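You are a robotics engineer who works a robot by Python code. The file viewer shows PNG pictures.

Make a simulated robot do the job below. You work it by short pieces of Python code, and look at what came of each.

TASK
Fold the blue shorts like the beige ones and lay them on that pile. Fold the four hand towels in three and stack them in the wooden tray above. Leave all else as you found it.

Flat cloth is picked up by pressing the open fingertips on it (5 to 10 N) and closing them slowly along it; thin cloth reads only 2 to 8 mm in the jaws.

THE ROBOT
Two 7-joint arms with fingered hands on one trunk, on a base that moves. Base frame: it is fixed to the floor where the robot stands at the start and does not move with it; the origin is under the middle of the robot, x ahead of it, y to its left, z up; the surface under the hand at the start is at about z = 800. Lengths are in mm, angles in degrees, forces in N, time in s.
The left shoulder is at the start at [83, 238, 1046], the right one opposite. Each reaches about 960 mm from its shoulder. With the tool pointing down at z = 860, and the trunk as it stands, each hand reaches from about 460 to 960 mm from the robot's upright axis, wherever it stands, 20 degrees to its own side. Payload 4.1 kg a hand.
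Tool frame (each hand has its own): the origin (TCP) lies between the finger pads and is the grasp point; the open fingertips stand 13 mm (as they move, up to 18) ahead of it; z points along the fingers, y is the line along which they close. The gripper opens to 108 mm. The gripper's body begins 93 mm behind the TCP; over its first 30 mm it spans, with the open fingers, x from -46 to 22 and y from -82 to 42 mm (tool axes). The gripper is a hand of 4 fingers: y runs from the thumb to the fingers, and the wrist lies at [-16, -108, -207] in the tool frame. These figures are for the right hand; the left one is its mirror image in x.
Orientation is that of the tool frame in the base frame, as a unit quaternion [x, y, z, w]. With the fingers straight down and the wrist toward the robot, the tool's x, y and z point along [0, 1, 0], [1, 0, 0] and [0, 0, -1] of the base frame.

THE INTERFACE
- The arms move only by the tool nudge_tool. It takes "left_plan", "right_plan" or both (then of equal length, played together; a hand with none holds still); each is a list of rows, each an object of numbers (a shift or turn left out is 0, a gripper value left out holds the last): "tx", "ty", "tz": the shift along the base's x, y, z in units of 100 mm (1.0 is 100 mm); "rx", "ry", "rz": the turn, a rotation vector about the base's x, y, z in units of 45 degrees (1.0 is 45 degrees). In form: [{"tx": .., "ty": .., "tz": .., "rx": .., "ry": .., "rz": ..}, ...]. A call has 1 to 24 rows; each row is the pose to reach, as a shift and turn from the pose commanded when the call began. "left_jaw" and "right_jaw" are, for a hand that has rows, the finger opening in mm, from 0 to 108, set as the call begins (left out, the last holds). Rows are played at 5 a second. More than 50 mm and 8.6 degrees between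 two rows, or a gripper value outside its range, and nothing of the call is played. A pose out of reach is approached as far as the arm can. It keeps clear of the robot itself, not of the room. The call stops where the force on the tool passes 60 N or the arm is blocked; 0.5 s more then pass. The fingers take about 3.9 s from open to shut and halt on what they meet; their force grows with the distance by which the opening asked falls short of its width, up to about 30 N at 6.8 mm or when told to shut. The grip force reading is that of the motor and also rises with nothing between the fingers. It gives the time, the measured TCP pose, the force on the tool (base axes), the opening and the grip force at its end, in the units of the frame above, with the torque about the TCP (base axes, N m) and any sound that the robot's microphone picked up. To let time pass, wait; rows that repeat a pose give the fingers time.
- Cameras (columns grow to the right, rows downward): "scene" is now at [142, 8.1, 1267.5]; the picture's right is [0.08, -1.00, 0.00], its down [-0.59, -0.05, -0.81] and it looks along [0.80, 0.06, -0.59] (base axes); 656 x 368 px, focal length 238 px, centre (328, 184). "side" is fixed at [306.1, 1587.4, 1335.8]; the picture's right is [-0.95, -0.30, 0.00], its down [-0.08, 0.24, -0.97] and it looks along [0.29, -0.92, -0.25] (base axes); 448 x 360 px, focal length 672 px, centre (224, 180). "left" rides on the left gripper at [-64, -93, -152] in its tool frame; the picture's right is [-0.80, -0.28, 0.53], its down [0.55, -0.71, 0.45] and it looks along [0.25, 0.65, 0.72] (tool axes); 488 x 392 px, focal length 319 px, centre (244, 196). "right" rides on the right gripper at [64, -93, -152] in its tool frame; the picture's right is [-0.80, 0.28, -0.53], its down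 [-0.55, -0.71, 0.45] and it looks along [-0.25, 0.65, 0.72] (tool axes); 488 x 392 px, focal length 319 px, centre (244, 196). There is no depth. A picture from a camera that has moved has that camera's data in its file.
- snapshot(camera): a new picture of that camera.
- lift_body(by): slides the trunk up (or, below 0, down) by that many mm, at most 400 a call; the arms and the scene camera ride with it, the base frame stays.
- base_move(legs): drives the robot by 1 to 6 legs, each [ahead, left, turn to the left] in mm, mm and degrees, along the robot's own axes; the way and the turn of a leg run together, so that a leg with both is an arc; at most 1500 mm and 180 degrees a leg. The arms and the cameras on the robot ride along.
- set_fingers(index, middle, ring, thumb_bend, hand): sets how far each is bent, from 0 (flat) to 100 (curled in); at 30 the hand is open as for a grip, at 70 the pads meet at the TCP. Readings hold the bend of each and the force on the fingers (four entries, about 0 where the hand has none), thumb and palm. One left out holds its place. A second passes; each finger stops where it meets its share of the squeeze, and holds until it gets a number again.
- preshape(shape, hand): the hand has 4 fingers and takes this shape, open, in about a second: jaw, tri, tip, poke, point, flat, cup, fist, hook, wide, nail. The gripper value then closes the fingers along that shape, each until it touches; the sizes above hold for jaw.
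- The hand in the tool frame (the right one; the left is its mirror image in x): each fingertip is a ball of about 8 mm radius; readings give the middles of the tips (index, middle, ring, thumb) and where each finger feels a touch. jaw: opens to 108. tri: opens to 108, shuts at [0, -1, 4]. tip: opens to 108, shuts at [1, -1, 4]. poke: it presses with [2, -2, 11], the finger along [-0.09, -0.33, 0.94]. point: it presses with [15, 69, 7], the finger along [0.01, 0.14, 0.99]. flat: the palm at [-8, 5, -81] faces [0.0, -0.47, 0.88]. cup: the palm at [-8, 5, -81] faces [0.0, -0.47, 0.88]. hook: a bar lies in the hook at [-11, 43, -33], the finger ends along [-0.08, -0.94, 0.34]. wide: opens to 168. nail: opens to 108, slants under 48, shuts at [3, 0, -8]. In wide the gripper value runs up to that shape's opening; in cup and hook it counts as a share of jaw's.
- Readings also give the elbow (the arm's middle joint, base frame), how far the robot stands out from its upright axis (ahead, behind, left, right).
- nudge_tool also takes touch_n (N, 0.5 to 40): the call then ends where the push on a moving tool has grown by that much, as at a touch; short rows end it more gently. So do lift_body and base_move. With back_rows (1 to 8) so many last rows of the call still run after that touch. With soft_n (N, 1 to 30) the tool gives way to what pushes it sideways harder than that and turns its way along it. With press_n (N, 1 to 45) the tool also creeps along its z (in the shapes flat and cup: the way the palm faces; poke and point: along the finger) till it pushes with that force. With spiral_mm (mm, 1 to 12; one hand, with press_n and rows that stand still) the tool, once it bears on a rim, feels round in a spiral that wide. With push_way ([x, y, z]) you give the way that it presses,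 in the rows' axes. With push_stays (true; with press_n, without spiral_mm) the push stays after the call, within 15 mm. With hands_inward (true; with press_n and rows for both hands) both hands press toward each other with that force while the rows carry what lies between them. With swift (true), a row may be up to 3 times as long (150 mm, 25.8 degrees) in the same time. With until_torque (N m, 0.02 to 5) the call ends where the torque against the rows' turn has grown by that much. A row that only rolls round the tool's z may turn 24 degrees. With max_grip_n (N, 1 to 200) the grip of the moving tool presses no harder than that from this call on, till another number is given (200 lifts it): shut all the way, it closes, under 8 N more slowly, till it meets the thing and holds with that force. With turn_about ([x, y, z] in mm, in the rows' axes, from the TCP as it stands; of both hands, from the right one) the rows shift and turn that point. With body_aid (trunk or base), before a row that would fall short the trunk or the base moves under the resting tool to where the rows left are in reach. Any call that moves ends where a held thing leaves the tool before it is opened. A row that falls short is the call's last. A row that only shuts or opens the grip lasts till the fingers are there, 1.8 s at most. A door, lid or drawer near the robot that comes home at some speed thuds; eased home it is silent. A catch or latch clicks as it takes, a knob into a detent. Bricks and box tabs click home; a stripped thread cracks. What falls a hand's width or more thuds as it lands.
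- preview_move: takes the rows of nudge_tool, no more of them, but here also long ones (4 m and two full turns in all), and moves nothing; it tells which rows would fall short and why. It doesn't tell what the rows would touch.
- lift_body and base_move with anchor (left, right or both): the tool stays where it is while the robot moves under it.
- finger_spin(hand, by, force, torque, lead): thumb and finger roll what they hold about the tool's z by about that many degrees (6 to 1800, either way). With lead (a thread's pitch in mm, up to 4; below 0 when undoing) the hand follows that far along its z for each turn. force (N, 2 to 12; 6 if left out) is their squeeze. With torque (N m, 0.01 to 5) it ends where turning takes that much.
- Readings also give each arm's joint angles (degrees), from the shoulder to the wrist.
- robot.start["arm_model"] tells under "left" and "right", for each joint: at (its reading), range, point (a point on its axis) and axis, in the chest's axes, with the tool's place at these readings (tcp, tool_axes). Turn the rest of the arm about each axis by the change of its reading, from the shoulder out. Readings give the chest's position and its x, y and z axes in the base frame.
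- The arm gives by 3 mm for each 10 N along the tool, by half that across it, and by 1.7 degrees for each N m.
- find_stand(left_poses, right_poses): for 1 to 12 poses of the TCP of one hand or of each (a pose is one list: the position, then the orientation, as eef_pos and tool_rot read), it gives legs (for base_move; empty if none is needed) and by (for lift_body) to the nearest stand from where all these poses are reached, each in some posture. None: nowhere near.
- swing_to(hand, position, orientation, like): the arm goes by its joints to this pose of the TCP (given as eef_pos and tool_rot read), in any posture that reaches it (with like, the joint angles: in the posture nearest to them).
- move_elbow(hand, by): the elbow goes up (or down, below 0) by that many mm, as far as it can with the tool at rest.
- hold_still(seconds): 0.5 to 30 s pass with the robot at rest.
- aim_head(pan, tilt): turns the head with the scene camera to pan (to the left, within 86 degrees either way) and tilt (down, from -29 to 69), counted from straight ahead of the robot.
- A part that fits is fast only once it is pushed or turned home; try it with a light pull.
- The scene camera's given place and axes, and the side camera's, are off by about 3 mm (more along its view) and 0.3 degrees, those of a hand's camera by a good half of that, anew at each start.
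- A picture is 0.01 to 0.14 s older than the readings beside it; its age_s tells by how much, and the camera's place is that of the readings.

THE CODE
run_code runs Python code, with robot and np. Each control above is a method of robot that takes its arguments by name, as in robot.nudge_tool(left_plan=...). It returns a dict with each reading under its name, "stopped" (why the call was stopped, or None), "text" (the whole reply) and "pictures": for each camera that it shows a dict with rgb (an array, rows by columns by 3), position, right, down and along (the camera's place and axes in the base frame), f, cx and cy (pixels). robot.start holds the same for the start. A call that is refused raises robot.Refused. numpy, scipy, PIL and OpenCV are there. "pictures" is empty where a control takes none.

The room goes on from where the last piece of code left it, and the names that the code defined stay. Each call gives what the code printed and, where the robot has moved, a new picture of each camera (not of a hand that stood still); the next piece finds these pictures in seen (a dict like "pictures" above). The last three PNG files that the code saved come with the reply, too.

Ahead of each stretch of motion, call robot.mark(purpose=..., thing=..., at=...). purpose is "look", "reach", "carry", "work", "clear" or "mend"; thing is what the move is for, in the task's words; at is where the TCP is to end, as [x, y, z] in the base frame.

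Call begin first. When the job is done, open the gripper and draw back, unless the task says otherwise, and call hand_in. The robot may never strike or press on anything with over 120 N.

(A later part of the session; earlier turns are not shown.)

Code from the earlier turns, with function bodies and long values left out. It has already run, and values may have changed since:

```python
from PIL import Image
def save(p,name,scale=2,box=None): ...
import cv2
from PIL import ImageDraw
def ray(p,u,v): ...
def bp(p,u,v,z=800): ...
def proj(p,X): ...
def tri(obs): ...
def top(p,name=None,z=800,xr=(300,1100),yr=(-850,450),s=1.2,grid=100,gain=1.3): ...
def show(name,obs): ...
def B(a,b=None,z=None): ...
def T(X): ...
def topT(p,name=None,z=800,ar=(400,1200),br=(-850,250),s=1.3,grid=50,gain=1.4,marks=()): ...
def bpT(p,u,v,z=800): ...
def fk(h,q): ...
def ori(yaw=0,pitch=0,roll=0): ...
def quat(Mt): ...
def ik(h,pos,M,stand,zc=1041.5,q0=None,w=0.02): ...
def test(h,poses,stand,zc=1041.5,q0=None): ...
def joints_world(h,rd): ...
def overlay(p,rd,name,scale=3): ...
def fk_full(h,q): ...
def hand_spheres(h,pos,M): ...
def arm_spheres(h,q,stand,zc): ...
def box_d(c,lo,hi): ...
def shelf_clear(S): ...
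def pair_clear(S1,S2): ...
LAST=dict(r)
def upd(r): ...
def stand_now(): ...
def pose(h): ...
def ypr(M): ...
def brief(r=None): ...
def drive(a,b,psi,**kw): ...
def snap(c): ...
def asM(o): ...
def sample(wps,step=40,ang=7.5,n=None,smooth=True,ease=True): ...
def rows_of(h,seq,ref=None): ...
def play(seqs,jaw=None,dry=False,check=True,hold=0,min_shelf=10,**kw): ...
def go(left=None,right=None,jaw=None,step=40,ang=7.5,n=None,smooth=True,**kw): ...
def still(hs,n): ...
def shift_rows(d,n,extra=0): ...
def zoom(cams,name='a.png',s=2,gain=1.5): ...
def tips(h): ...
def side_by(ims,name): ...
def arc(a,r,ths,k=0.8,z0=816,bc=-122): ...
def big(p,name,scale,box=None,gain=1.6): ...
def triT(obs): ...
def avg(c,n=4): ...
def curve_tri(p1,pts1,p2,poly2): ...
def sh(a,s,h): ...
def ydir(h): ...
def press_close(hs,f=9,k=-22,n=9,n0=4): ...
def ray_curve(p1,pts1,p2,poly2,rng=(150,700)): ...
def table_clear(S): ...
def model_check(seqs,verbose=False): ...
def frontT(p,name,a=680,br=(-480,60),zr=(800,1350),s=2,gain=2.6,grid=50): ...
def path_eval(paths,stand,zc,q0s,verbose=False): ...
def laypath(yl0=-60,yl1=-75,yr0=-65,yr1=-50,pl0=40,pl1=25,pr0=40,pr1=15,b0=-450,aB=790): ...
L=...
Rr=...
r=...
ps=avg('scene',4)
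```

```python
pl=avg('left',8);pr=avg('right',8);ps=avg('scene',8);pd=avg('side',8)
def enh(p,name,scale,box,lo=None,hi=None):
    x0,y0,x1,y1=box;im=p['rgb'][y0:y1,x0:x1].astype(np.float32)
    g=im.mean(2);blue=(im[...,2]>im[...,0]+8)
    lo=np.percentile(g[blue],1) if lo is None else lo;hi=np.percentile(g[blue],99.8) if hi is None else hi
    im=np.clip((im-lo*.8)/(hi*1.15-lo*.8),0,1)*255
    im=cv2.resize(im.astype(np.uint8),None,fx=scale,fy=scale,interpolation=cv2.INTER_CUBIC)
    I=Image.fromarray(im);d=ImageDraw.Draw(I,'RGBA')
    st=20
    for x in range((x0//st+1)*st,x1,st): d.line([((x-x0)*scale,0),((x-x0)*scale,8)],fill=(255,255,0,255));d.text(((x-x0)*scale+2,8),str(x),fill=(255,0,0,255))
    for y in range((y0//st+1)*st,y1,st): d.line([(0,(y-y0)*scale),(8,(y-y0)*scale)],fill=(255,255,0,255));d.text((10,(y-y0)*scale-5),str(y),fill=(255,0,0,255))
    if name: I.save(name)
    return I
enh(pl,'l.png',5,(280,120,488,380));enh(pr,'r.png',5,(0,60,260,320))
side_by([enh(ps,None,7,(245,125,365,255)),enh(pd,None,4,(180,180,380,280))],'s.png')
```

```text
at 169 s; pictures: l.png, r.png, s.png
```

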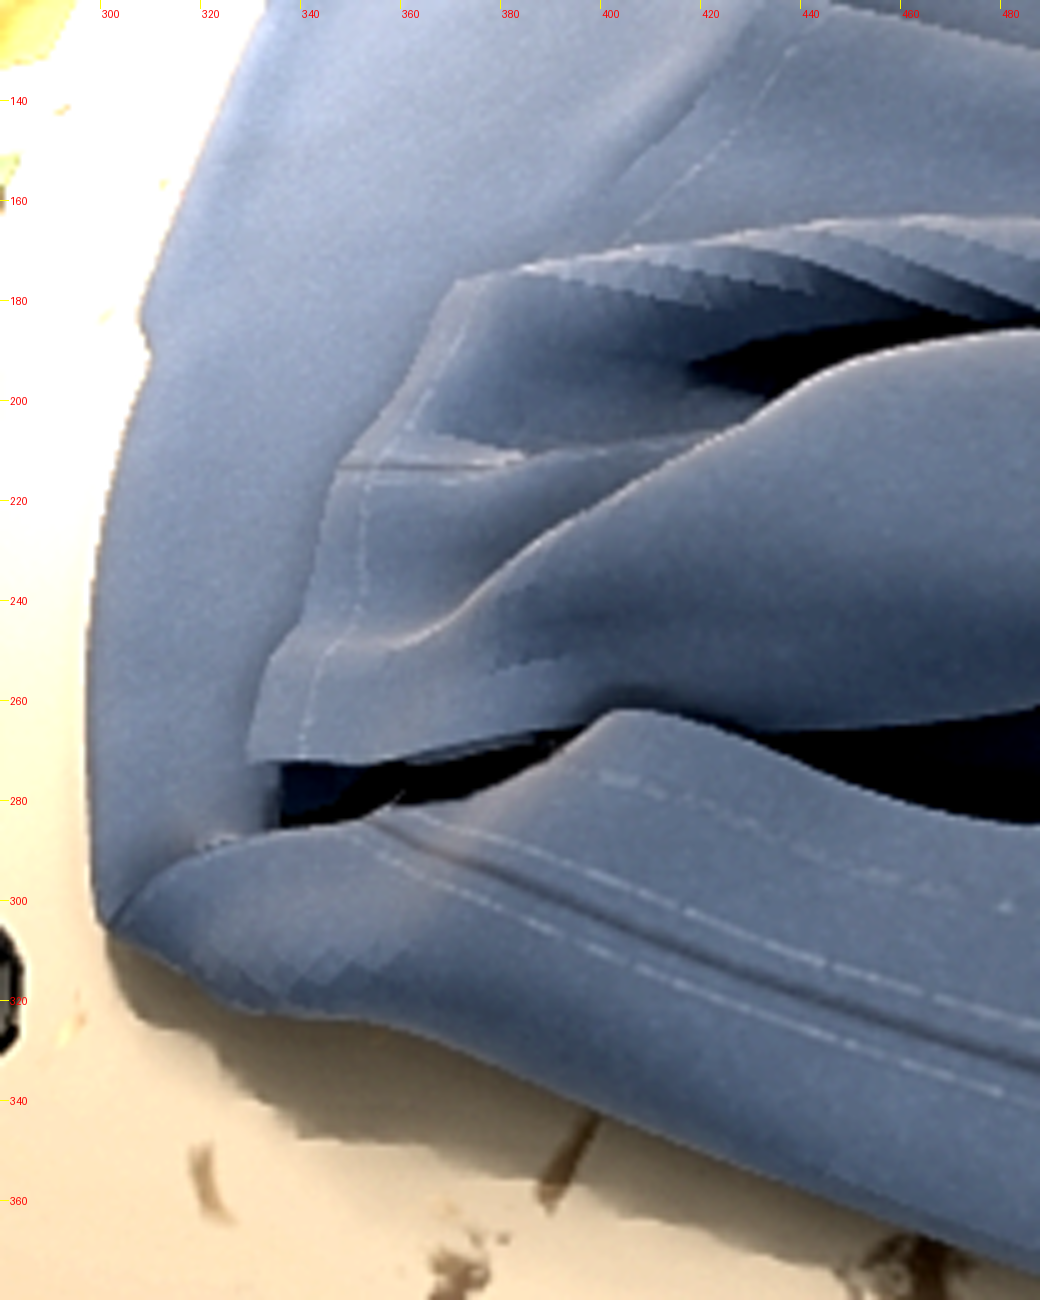

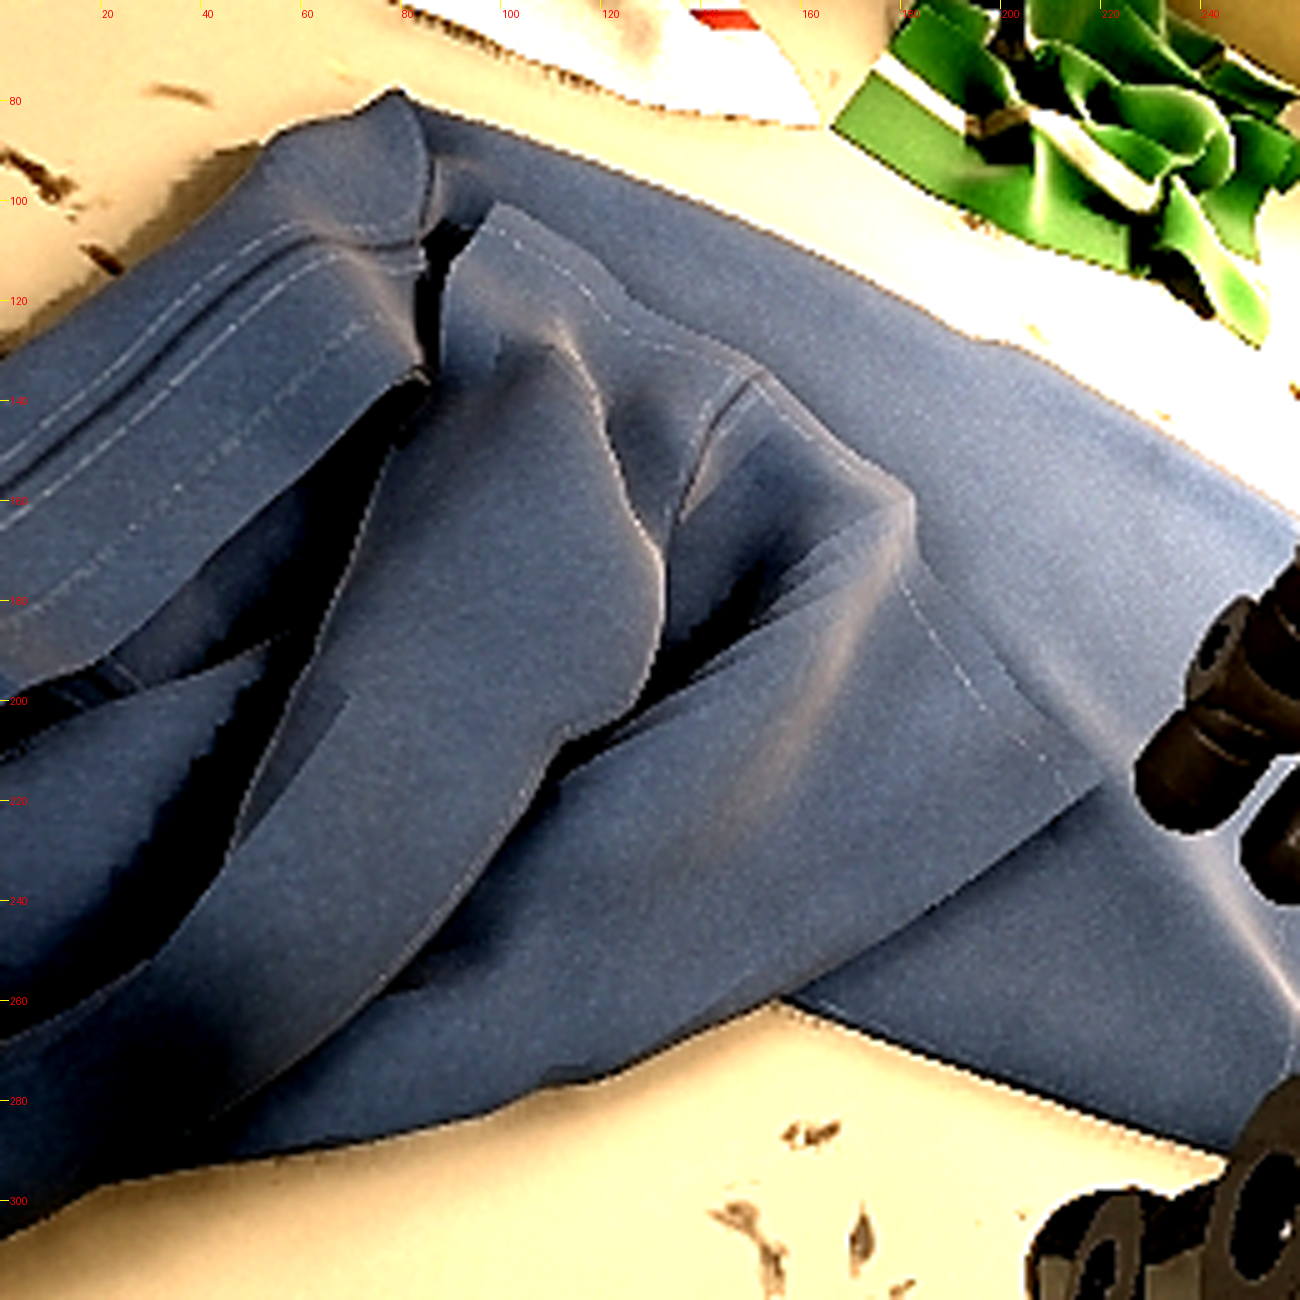

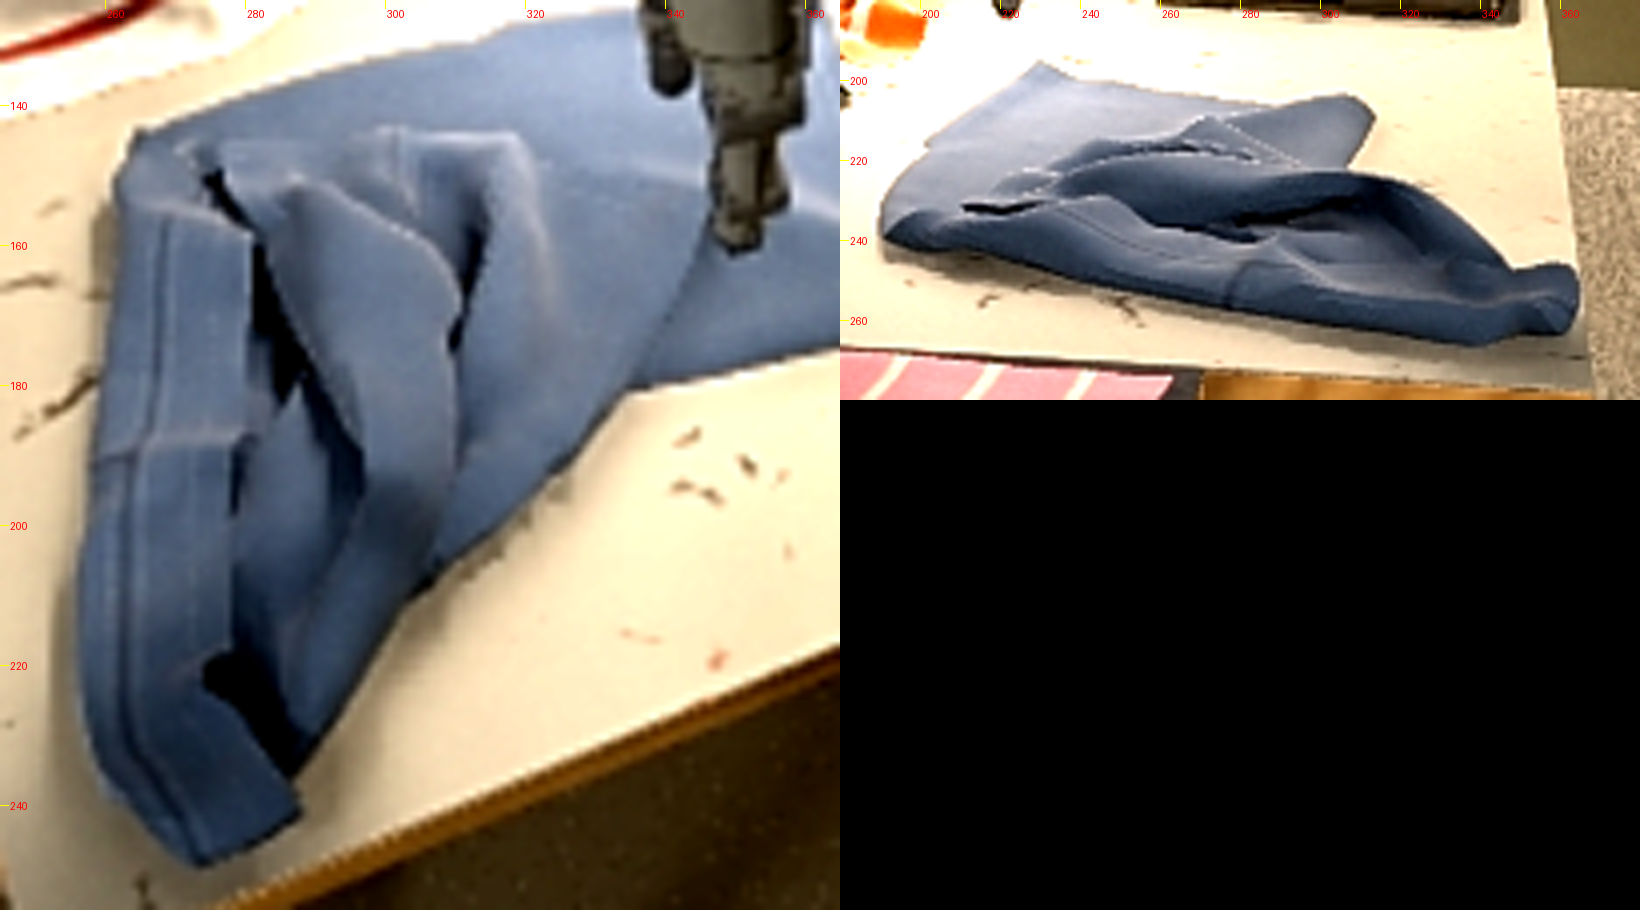

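```python
feat={'seam hem':((347,213),(151,134)),'ridge hem':((371,176),(182,160)),'fold corner':((329,271),(99,101)),'cornerB':((404,261.5),(85,134)),'bandseamB':((354,283),(84,109)),'B fold corner':((301,305),(79,78)),'hem bump':((335,250),(124,119)),'kinkB':((310,190),(197,128))}
for k,(a,b) in feat.items(): print(k,triT((pl,a),(pr,b)) if False else '')
```

```text
seam hem 
ridge hem 
fold corner 
cornerB 
bandseamB 
B fold corner 
hem bump 
kinkB
at 169 s; pictures: none, as the robot has not moved
```

```python
for k,(a,b) in feat.items(): print(k,triT([(pl,*a),(pr,*b)]))
print('kinkA',triT([(pr,112,208),(ps,309,170)]))
print('seam pt',triT([(pr,132,172),(ps,304,158)]))
print('inner',bpT(pr,220,216,806),'crotch',bpT(pr,155,260,803))
print('cornerA top',triT([(ps,288,241),(pd,362,247)]), 'end',triT([(ps,274,248),(pd,361,262)]))
for nm,uv in [('hemB outer',(338,104.5))]: print(nm,bpT(pl,*uv,803))
side_by([topT(pl,None,z=815,ar=(640,900),br=(-200,130),s=2.4,gain=2.2,grid=20),topT(pr,None,z=815,ar=(640,900),br=(-200,130),s=2.4,gain=2.6,grid=20)],'t.png')
```

```text
seam hem (array([788.4, -51.2, 815.8]), [array([1.2, 1. ]), array([ 0.9, -0.8])])
ridge hem (array([ 757.3, -102.5,  817. ]), [array([0.6, 0.5]), array([ 0.5, -0.5])])
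fold corner (array([806.1,  29.2, 821.5]), [array([0.7, 0.7]), array([ 0.6, -0.5])])
cornerB (array([727.9,  33.9, 830.3]), [array([-0.5, -0.4]), array([-0.4,  0.2])])
bandseamB (array([780.1,  44.2, 819.5]), [array([-0.4, -0.4]), array([-0.4,  0.2])])
B fold corner (array([840.6,  62.6, 816.1]), [array([0.2, 0.2]), array([ 0.2, -0.2])])
hem bump (array([809.5, -10.4, 803.1]), [array([0.4, 0.4]), array([ 0.3, -0.3])])
kinkB (array([ 857.7, -131.4,  800.6]), [array([-0.6, -0.5]), array([-0.5,  0.4])])
kinkA (array([607.7,  -8.5, 871.8]), [array([-0.5, -0.5]), array([0.2, 0. ])])
seam pt (array([675.5, -22.5, 854.7]), [array([-2. , -2.2]), array([1.1, 0.2])])
inner [ 682.8 -173.8  806. ] crotch [593.4 -81.7 803. ]
cornerA top (array([456.9, 111.8, 826.9]), [array([-0.1, -0.9]), array([0.8, 0.6])]) end (array([461.9, 147.4, 807.3]), [array([0. , 0.3]), array([-0.3, -0.1])])
hemB outer [ 816.4 -330.2  803. ]
at 169 s; pictures: t.png
```

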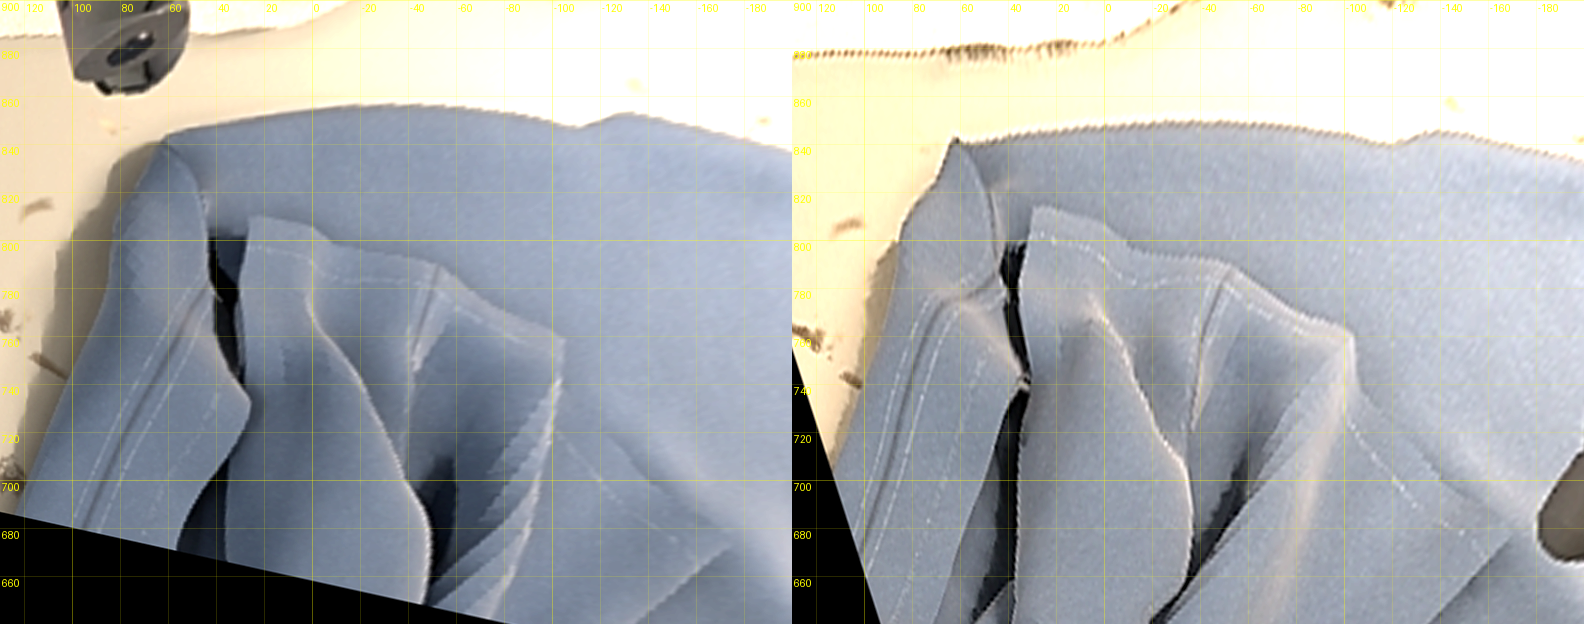

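```python
q0s={h:LAST[h+'_joint angles'] for h in('left','right')}
RP=[((600,-100,1000),(20,5,0)),((740,-60,900),(60,0,0)),((757,-44,821),(75,0,0)),((740,-120,900),(45,0,0)),((720,-220,930),(15,0,0)),((810,-295,830),(-22,-20,0))]
LP=[((760,100,950),(-85,10,0)),((740,45,830),(-108,0,0)),((775,130,890),(-108,15,0)),((800,190,825),(-108,30,0)),((600,170,920),(-108,0,0)),((475,130,820),(-108,0,0)),((560,130,950),(-60,0,0)),((700,140,960),(0,0,0)),((800,160,825),(45,-15,0))]
for st in [(30,80,0),(30,80,-10),(60,60,-10),(60,120,-15),(20,30,-10),(80,20,-5),(80,100,-20)]:
  for zc in (1122,):
    print(st,zc,'R',path_eval({'right':RP},st,zc,q0s),'\n     L',path_eval({'left':LP},st,zc,q0s))
```

```text
(30, 80, 0) 1122 R {'err': 0, 'jm': 6, 'body': 420, 'shelf': 77, 'pair': 999, 'table': 119} 
     L {'err': 48, 'jm': 3, 'body': 413, 'shelf': 29, 'pair': 999, 'table': 64}
(30, 80, -10) 1122 R {'err': 0, 'jm': 14, 'body': 418, 'shelf': 77, 'pair': 999, 'table': 119} 
     L {'err': 19, 'jm': 3, 'body': 413, 'shelf': 27, 'pair': 999, 'table': 56}
(60, 60, -10) 1122 R {'err': 0, 'jm': 9, 'body': 386, 'shelf': 77, 'pair': 999, 'table': 119} 
     L {'err': 9, 'jm': 3, 'body': 385, 'shelf': 27, 'pair': 999, 'table': 48}
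(60, 120, -15) 1122 R {'err': 0, 'jm': 12, 'body': 412, 'shelf': 77, 'pair': 999, 'table': 119} 
     L {'err': 28, 'jm': 3, 'body': 376, 'shelf': 27, 'pair': 999, 'table': 43}
(20, 30, -10) 1122 R {'err': 0, 'jm': 17, 'body': 407, 'shelf': 77, 'pair': 999, 'table': 119} 
     L {'err': 32, 'jm': 3, 'body': 429, 'shelf': 27, 'pair': 999, 'table': 62}
(80, 20, -5) 1122 R {'err': 0, 'jm': 3, 'body': 344, 'shelf': 77, 'pair': 999, 'table': 119} 
     L {'err': 7, 'jm': 3, 'body': 372, 'shelf': 27, 'pair': 999, 'table': 51}
(80, 100, -20) 1122 R {'err': 0, 'jm': 13, 'body': 386, 'shelf': 77, 'pair': 999, 'table': 119} 
     L {'err': 46, 'jm': 3, 'body': 362, 'shelf': 27, 'pair': 999, 'table': 42}
at 169 s; pictures: none, as the robot has not moved
```

```python
path_eval({'left':LP},(60,60,-10),1122,q0s,True)
path_eval({'right':RP},(60,60,-10),1122,q0s,True)
```

```text
left [760 100 950] (-85, 10, 0) 0 [ 84.  62. -93.  77. -31.  46. 109.] elbow [ 517.  465. 1182.] bd 609
left [740  45 830] (-108, 0, 0) 0 [ 81.  44. -98.  63. -35.  57.  93.] elbow [ 559.  369. 1126.] bd 596
left [775 130 890] (-108, 15, 0) 0 [ 75.  51. -90.  53. -23.  73.  79.] elbow [ 541.  420. 1113.] bd 626
left [800 190 825] (-108, 30, 0) 0 [  69.   36. -123.   16.   22.   99.   56.] elbow [ 544.  355. 1024.] bd 617
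left [600 170 920] (-108, 0, 0) 0 [ 103.   73. -123.  105.  -27.   44.   89.] elbow [ 464.  506. 1272.] bd 514
left [475 130 820] (-108, 0, 0) 0 [  97.   67. -132.  124.  -37.   16.   96.] elbow [ 493.  483. 1241.] bd 385
left [560 130 950] (-60, 0, 0) 9 [ 128.   70. -144.  123.  -59.   10.  169.] elbow [ 429.  473. 1368.] bd 398
left [700 140 960] (0, 0, 0) 0 [ 130.   55. -144.  127.   51.  -42.  123.] elbow [ 463.  377. 1395.] bd 455
left [800 160 825] (45, -15, 0) 0 [ 106.   41. -131.   93.   92.  -52.  124.] elbow [ 549.  313. 1266.] bd 533
right [ 600 -100 1000] (20, 5, 0) 0 [ 93.  63. -86. 135.  53. -59.  77.] elbow [ 348. -469. 1234.] bd 386
right [740 -60 900] (60, 0, 0) 0 [ 79.  40. -72.  91.  90. -52.  -5.] elbow [ 436. -382. 1121.] bd 537
right [757 -44 821] (75, 0, 0) 0 [ 74.  30. -68.  75.  99. -56. -34.] elbow [ 453. -332. 1066.] bd 537
right [ 740 -120  900] (45, 0, 0) 0 [ 71.  45. -64.  97.  76. -57.  11.] elbow [ 405. -421. 1086.] bd 542
right [ 720 -220  930] (15, 0, 0) 0 [ 66.  56. -60. 108.  60. -66.  44.] elbow [ 354. -476. 1090.] bd 532
right [ 810 -295  830] (-22, -20, 0) 0 [ 72.  35. -65.  60.  66. -76.  51.] elbow [ 438. -365. 1068.] bd 577
at 169 s; pictures: none, as the robot has not moved
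```

```python
robot.mark(purpose='reach',thing='blue shorts, hem corner of the upper leg',at=B(757,-44,821.5).tolist())
r=drive(60,60,-10);brief(r)
r=upd(robot.aim_head(pan=5,tilt=45))
go(right=[((690,10,960),(50,3,0)),((752,-43,880),(75,0,0))],left=[((700,330,990),(-60,10,0)),((715,230,980),(-95,8,0))],dry=True)
```

```text
stopped: None | t 171.5 {}
left [672.  436.7 989.3] ypr [-25.3  15.4   0.1] F [-0.5 -0.6 -0.2] gap 48.5 grip 0.0 ff [0.0, 0.0, 0.1, 0.1, 0.0, 0.1] q [ 22. 122. -53. 122.  13.   2.  92.]
right [ 578.   125.5 1020. ] ypr [19.1  5.1 -0. ] F [ 0.2  1.1 -0.1] gap 47.2 grip 0.1 ff [0.0, 0.0, 0.1, 0.0, 0.0, 0.0] q [104.  30. -83. 125.  56. -75.  97.]
stand [ 59.   61.5 -10.7] 1122.1
10 rows {'shelf': 101, 'pair': 198, 'table': 178, 'err': 28} reach ok
at 173 s; pictures: scene, right, left, side
```

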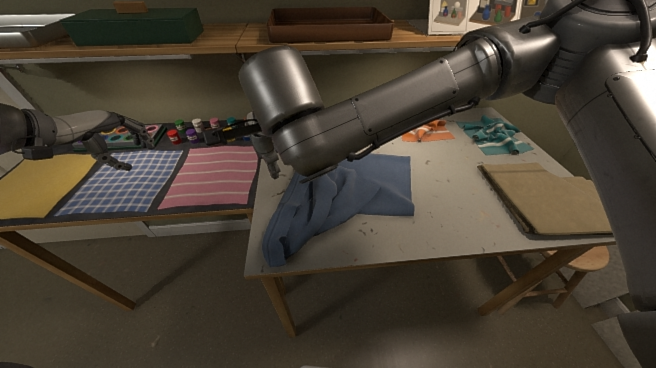

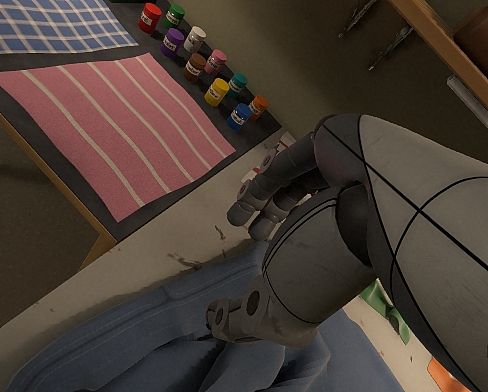

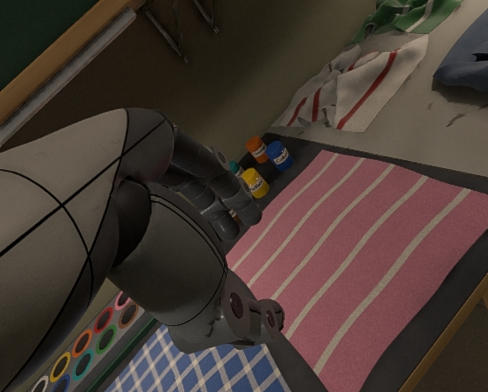

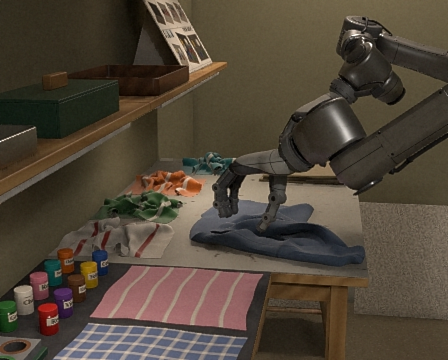

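```python
r=go(right=[((690,10,960),(50,3,0)),((752,-43,885),(75,0,0))],left=[((700,330,990),(-60,10,0)),((715,230,980),(-95,8,0))],jaw={'right':40,'left':44})
brief(r)
pl=avg('left',6);pr=avg('right',6);ps=avg('scene',6)
mk=[(788.4,-51.2),(757,-44)]+[t[:2] for t in tips('right')]
side_by([topT(pl,None,z=815,ar=(640,900),br=(-200,130),s=2.4,gain=2.2,grid=20,marks=mk),topT(pr,None,z=815,ar=(640,900),br=(-200,130),s=2.4,gain=2.6,grid=20,marks=mk)],'t.png')
print(np.round(tips('right')))
zoom(['left','right'],'h.png',1.6,2)
```

```text
10 rows {'shelf': 100, 'pair': 196, 'table': 183, 'err': 28} reach ok
stopped: None | t 175.5 {}
left [713.4 230.7 980.6] ypr [-95.    8.1   0.1] F [ 1.6 -0.7 -1.8] gap 43.5 grip 0.0 ff [0.1, 0.0, 0.1, 0.0, 0.1, 0.0] q [-66. 146.  37.  82.   6.  58.  72.]
right [752.3 -43.2 885. ] ypr [75.2 -0.   0.1] F [-0.8  0.9  0.5] gap 39.5 grip 0.1 ff [0.0, 0.0, 0.0, 0.0, 0.1, 0.0] q [ 86.  35. -78.  80. 110. -51. -32.]
stand [ 59.   61.5 -10.7] 1121.9
[[751. -14. 881.]
 [769. -19. 880.]
 [786. -23. 884.]
 [747. -70. 882.]]
at 176 s; pictures: scene, right, left, side, t.png, h.png
```

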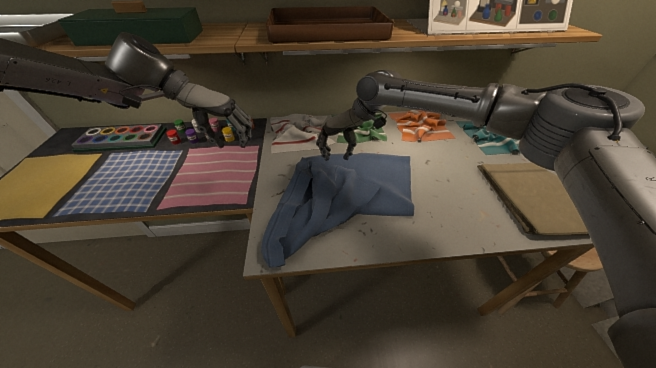

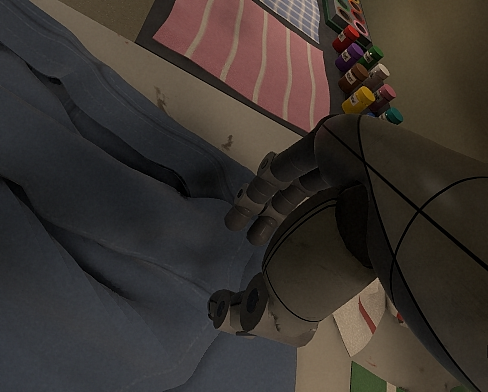

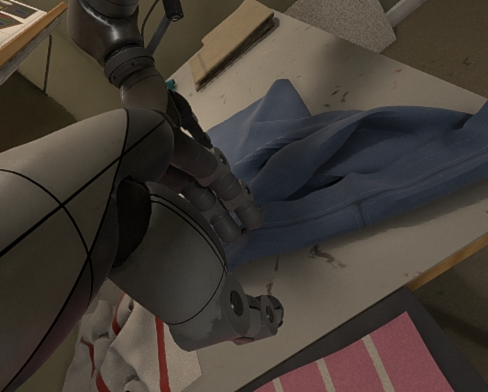

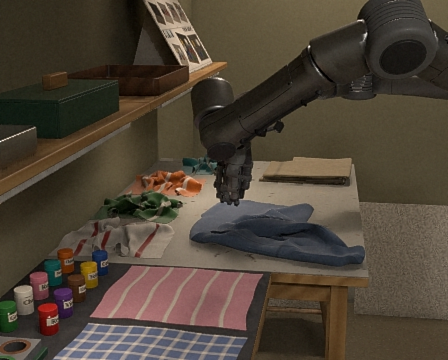

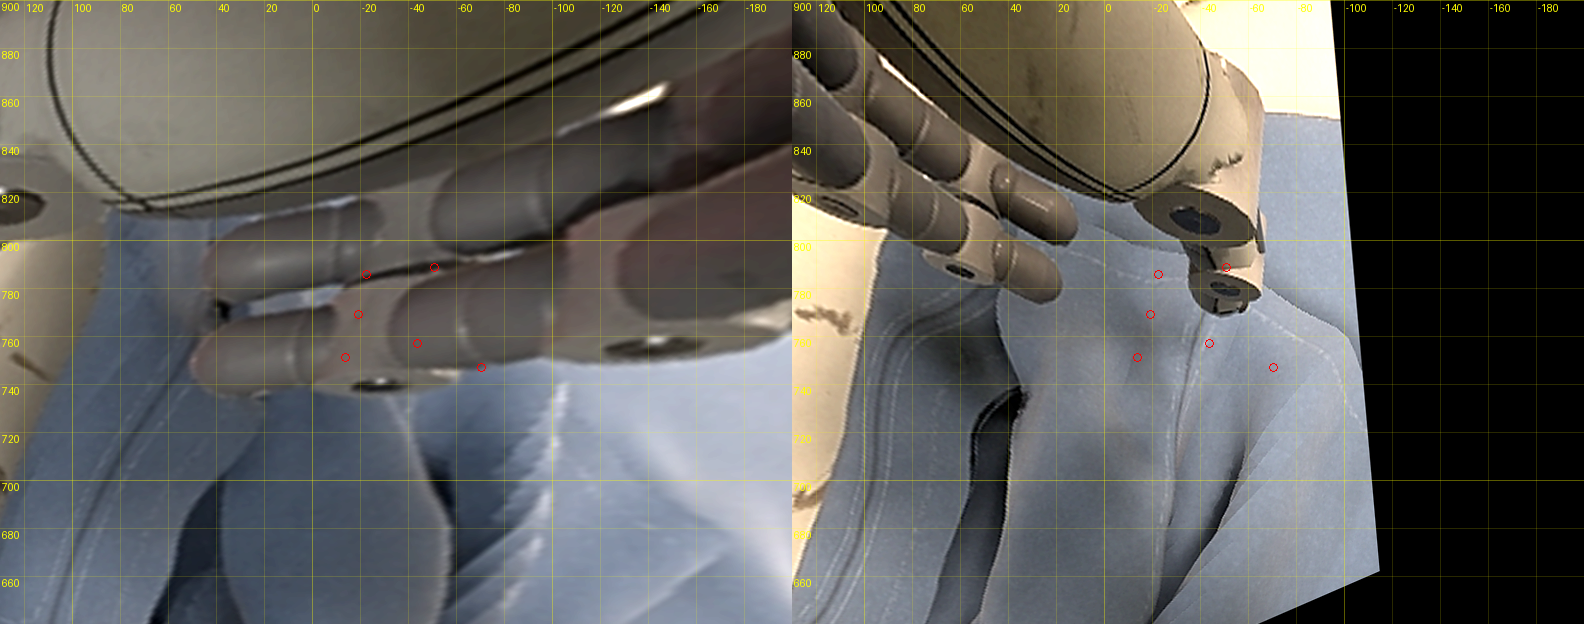

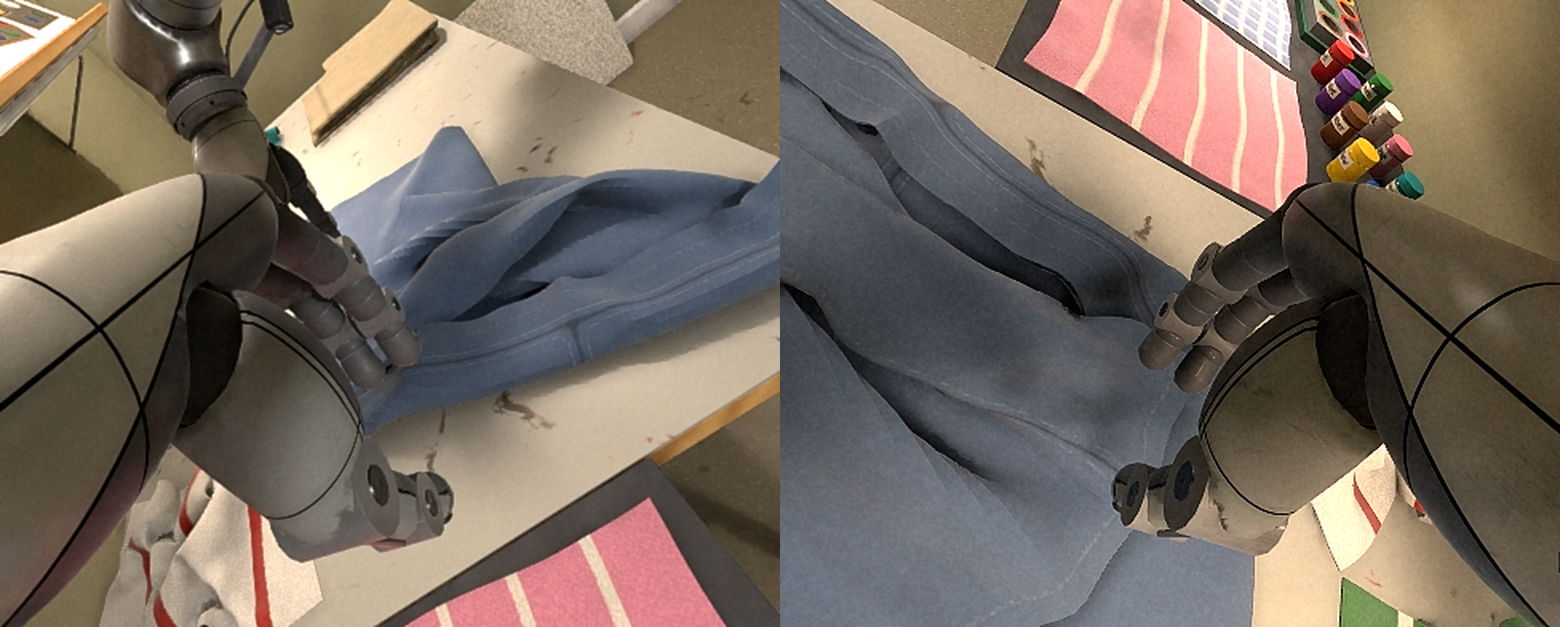

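```python
r=go(right=[((753,-42,821.5),(75,0,0))],n=5,check=False);brief(r)
pr0=snap('right')
r=upd(robot.nudge_tool(right_plan=shift_rows([0,0,-0.6],8,1),right_jaw=0));brief(r);print(r['right_fingertips'])
pr=avg('right',4)
side_by([enh(pr0,None,3,(80,150,340,392)),enh(pr,None,3,(80,150,340,392))],'r.png')
```

```text
stopped: None | t 177.1 {}
left [713.2 230.9 980.8] ypr [-95.    8.1   0.1] F [ 1.2 -0.1 -1.6] gap 43.5 grip 0.0 ff [0.0, 0.0, 0.0, 0.0, 0.0, 0.0] q [-66. 146.  37.  82.   6.  57.  72.]
right [752.2 -41.6 821.1] ypr [75.1 -0.   0.1] F [ 1.8 -0.3  1.4] gap 39.5 grip 0.1 ff [0.0, 0.0, 0.0, 0.0, 0.0, 0.0] q [ 81.  32. -80.  78. 108. -48. -34.]
stand [ 59.   61.5 -10.7] 1122.1
stopped: None | t 182.0 {}
left [713.2 230.8 980.8] ypr [-95.    8.1   0.1] F [ 1.1 -0.3 -1.7] gap 43.5 grip 0.2 ff [0.1, 0.0, 0.0, 0.1, 0.1, 0.0] q [-66. 146.  37.  82.   6.  58.  72.]
right [752.4 -41.9 821.7] ypr [75.1 -0.   0.1] F [ 1.8 -0.2  2.3] gap 0.0 grip 29.9 ff [0.0, 0.1, 0.0, 0.1, 0.1, 0.0] q [ 81.  32. -80.  78. 108. -48. -34.]
stand [ 59.   61.5 -10.7] 1122.1
[[8.6, 1.6, 3.9], [-12.0, 0.4, 4.7], [-27.1, 0.0, 0.4], [-0.1, -10.7, 4.1]]
at 182 s; pictures: scene, right, side, r.png
```

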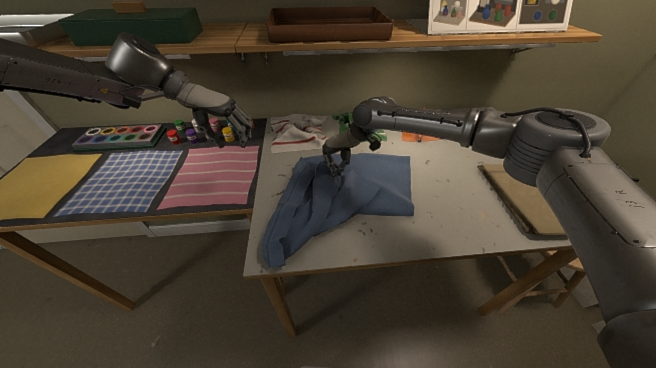

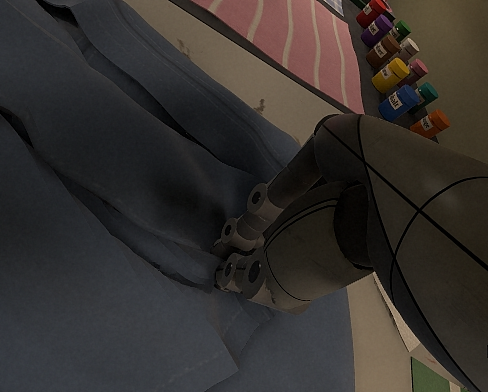

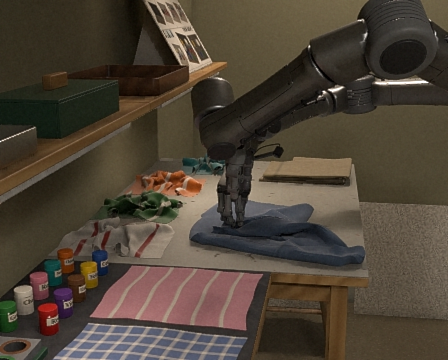

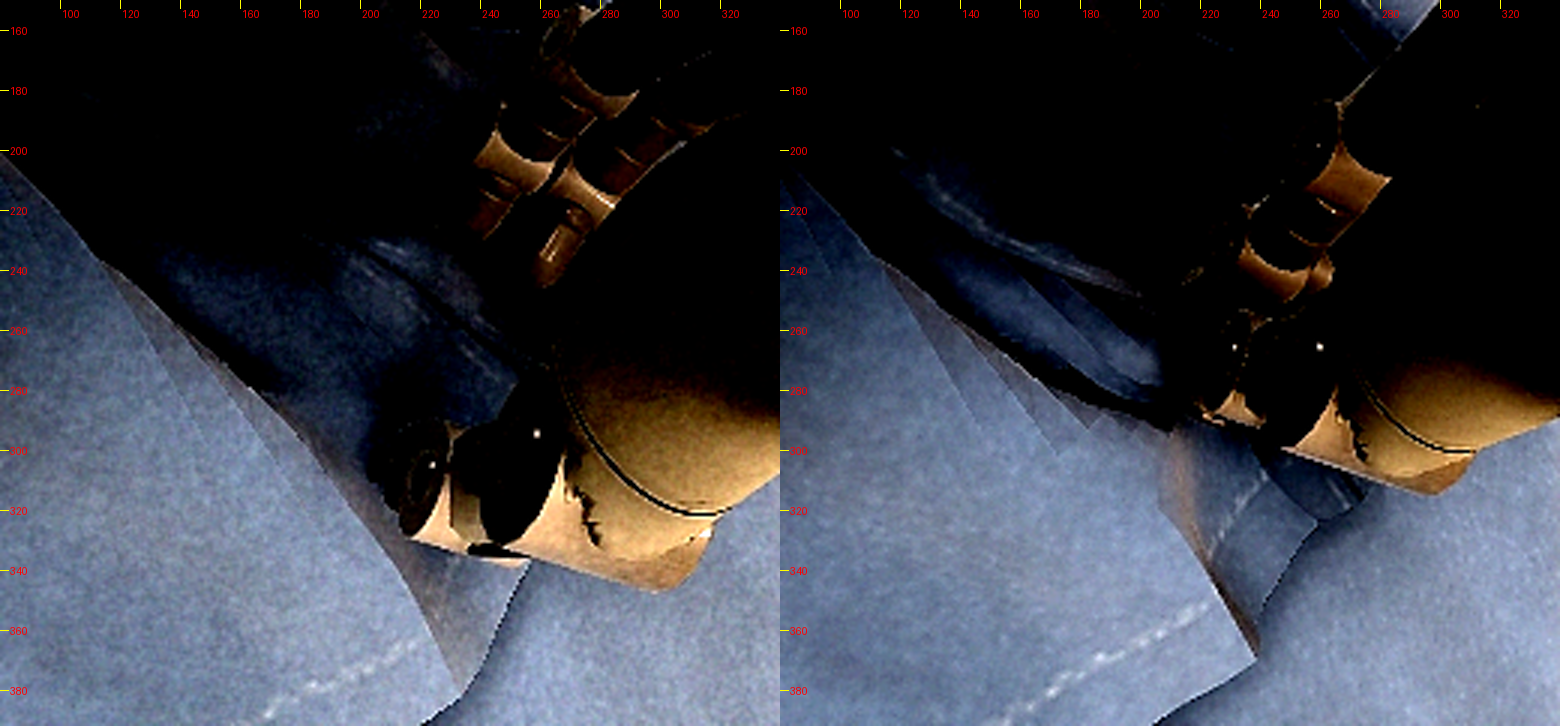

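```python
robot.mark(purpose='work',thing='blue shorts, lift the upper leg by its side seam',at=B(660,-150,1080).tolist())
r=go(right=[((745,-50,870),(72,0,0)),((705,-100,980),(55,0,0)),((660,-150,1080),(40,0,0))],n=11);brief(r);print(r['right_fingertips'])
pl=avg('left',4);pr=avg('right',4);ps=avg('scene',4);pd=avg('side',4)
side_by([enh(ps,None,4,(230,40,450,280)),enh(pd,None,4,(170,70,380,290))],'s.png')
zoom(['left','right'],'h.png',1.6,2)
```

```text
11 rows {'shelf': 110, 'pair': 201, 'table': 168, 'err': 0} reach ok
stopped: None | t 185.1 {}
left [713.5 230.5 980.5] ypr [-95.    8.1   0.1] F [ 0.3 -0.3  0.1] gap 43.5 grip 0.1 ff [0.0, 0.0, 0.1, 0.0, 0.0, 0.0] q [-66. 146.  37.  82.   6.  58.  72.]
right [ 660.7 -150.1 1079.5] ypr [39.9 -0.   0.1] F [ 0.7  0.7 -1.7] gap 0.0 grip 30.0 ff [0.0, 0.1, 0.1, 0.0, 0.0, 0.0] q [105.  65. -86. 115.  98. -49.  24.]
stand [ 59.   61.6 -10.7] 1121.9
[[8.6, 1.6, 3.9], [-12.0, 0.4, 4.7], [-27.1, 0.0, 0.4], [-0.1, -10.7, 4.1]]
at 186 s; pictures: scene, right, side, s.png, h.png
```

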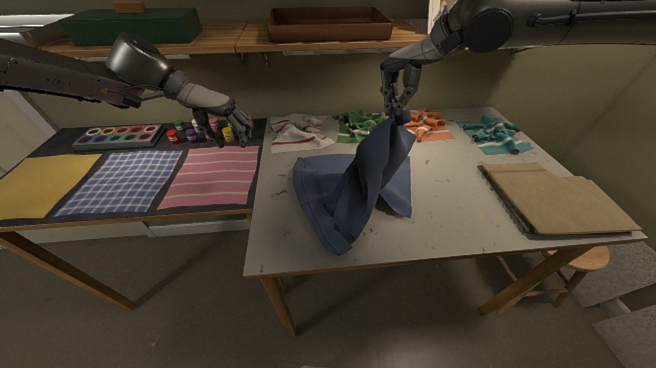

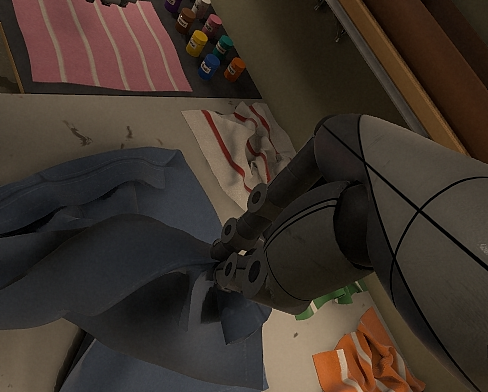

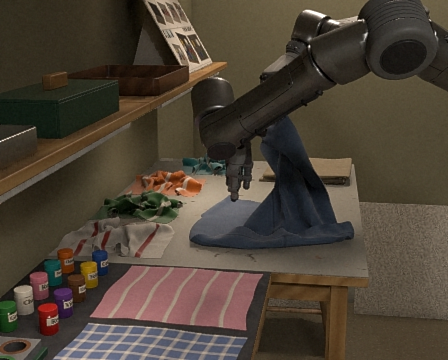

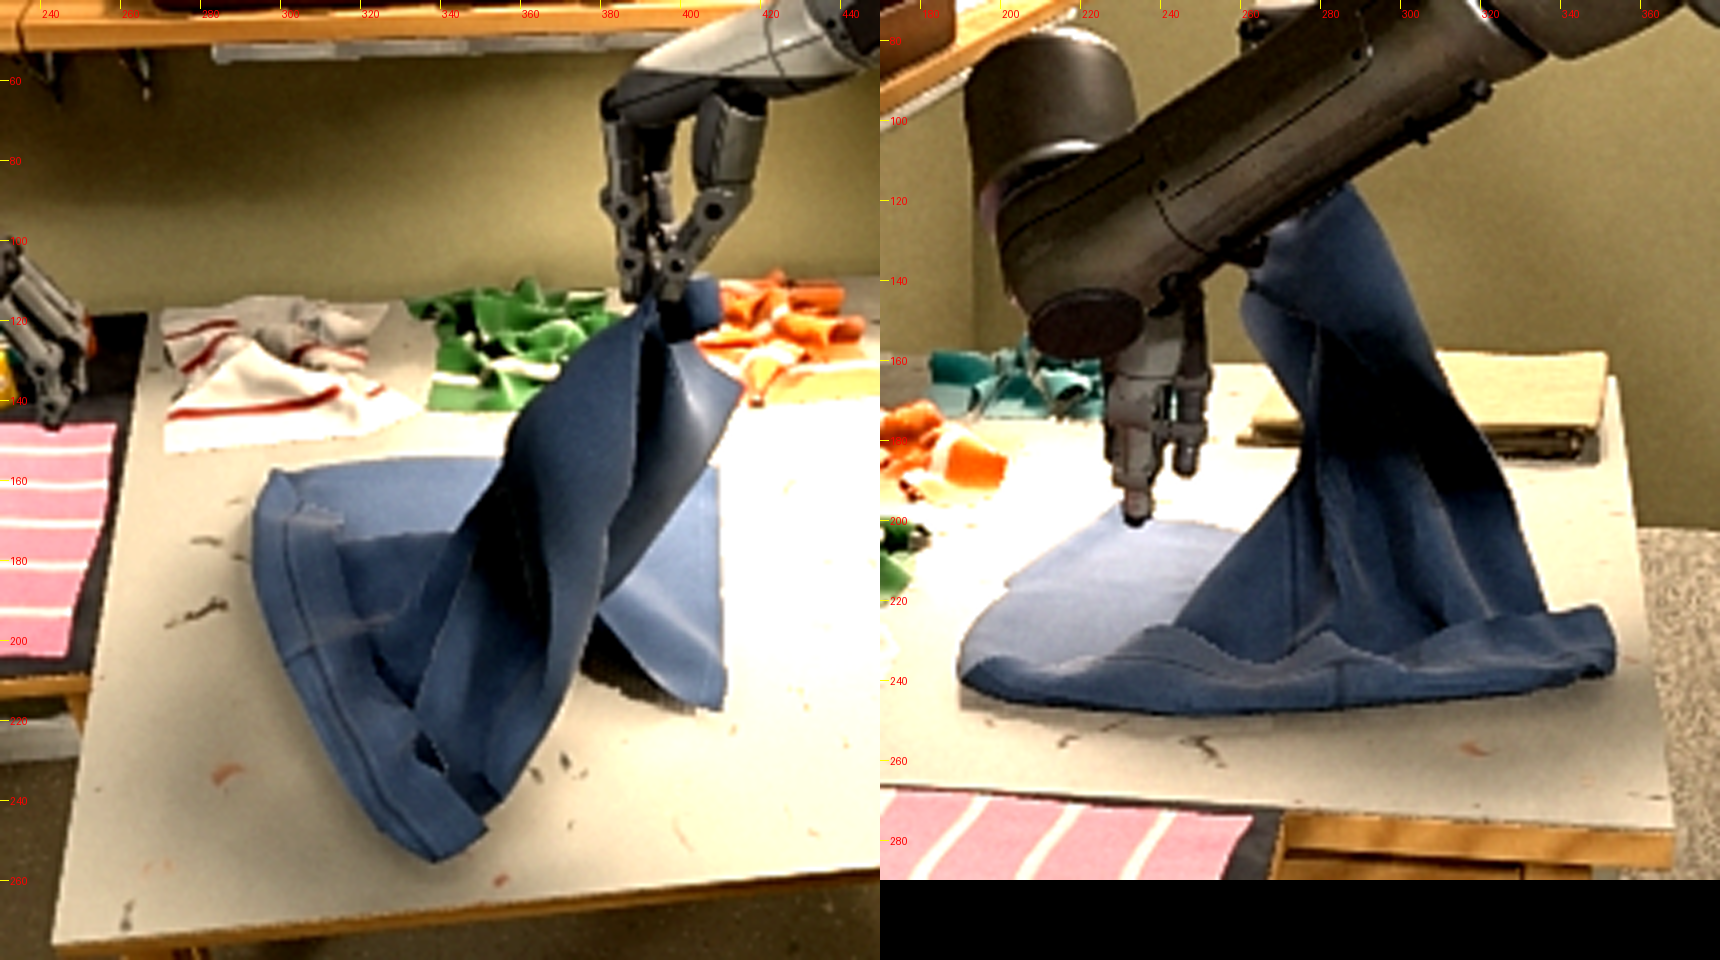

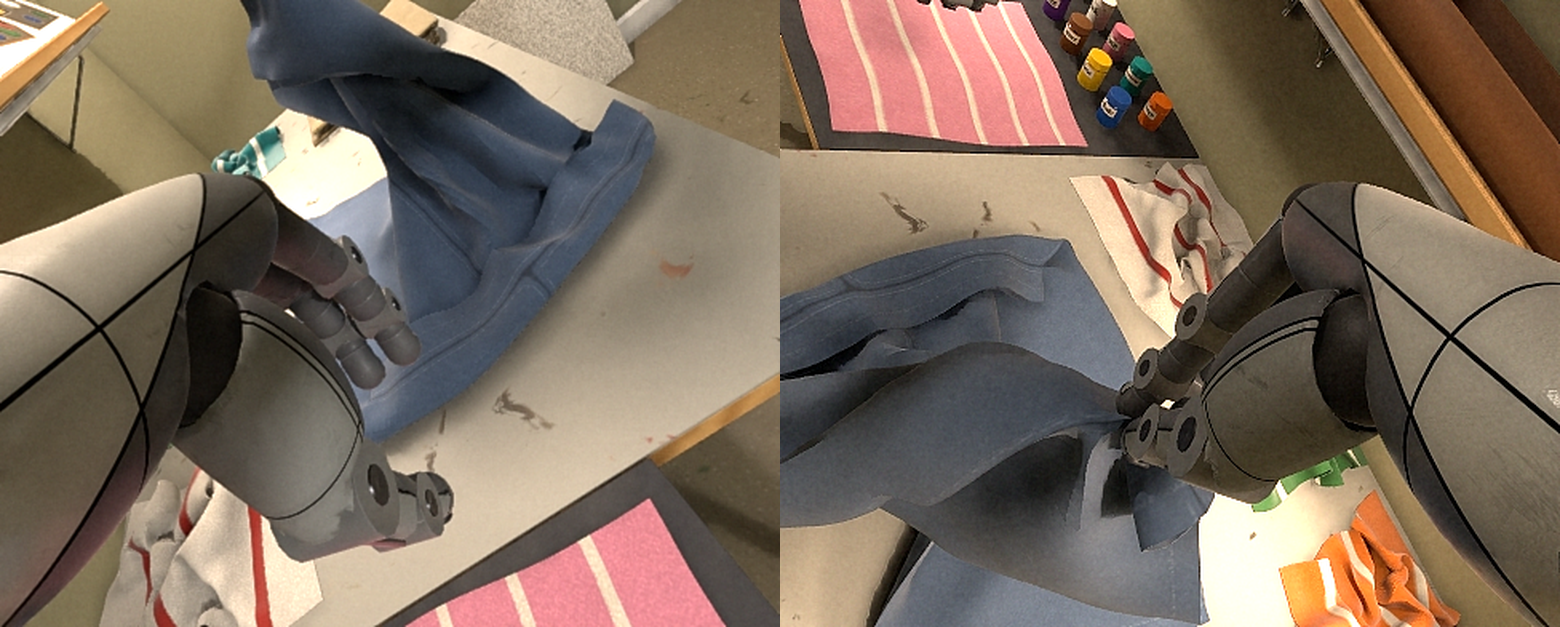

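```python
pl=avg('left',10);pr=avg('right',10);ps=avg('scene',10);pd=avg('side',10)
def gam(p,name,scale,box,g=0.6,mx=None):
    x0,y0,x1,y1=box;im=p['rgb'][y0:y1,x0:x1].astype(np.float32)
    blue=(im[...,2]>im[...,0]+4);mx=mx or np.percentile(im.max(2)[blue],99.5)*1.1
    im=np.clip(im/mx,0,1)**g*255
    im=cv2.resize(im.astype(np.uint8),None,fx=scale,fy=scale,interpolation=cv2.INTER_CUBIC)
    lab=cv2.cvtColor(im,cv2.COLOR_RGB2LAB);lab[...,0]=cv2.createCLAHE(2.5,(4,4)).apply(lab[...,0]);im=cv2.cvtColor(lab,cv2.COLOR_LAB2RGB)
    I=Image.fromarray(im);d=ImageDraw.Draw(I,'RGBA');st=20
    for x in range((x0//st+1)*st,x1,st): d.line([((x-x0)*scale,0),((x-x0)*scale,8)],fill=(255,255,0,255));d.text(((x-x0)*scale+2,8),str(x),fill=(255,0,0,255))
    for y in range((y0//st+1)*st,y1,st): d.line([(0,(y-y0)*scale),(8,(y-y0)*scale)],fill=(255,255,0,255));d.text((10,(y-y0)*scale-5),str(y),fill=(255,0,0,255))
    if name: I.save(name)
    return I
gam(pr,'r.png',4.5,(0,130,300,392));gam(pl,'l.png',4.5,(140,0,430,290));side_by([gam(ps,None,6,(280,95,430,265)),gam(pd,None,5,(185,100,360,260))],'s.png')
```

```text
at 186 s; pictures: r.png, l.png, s.png
```

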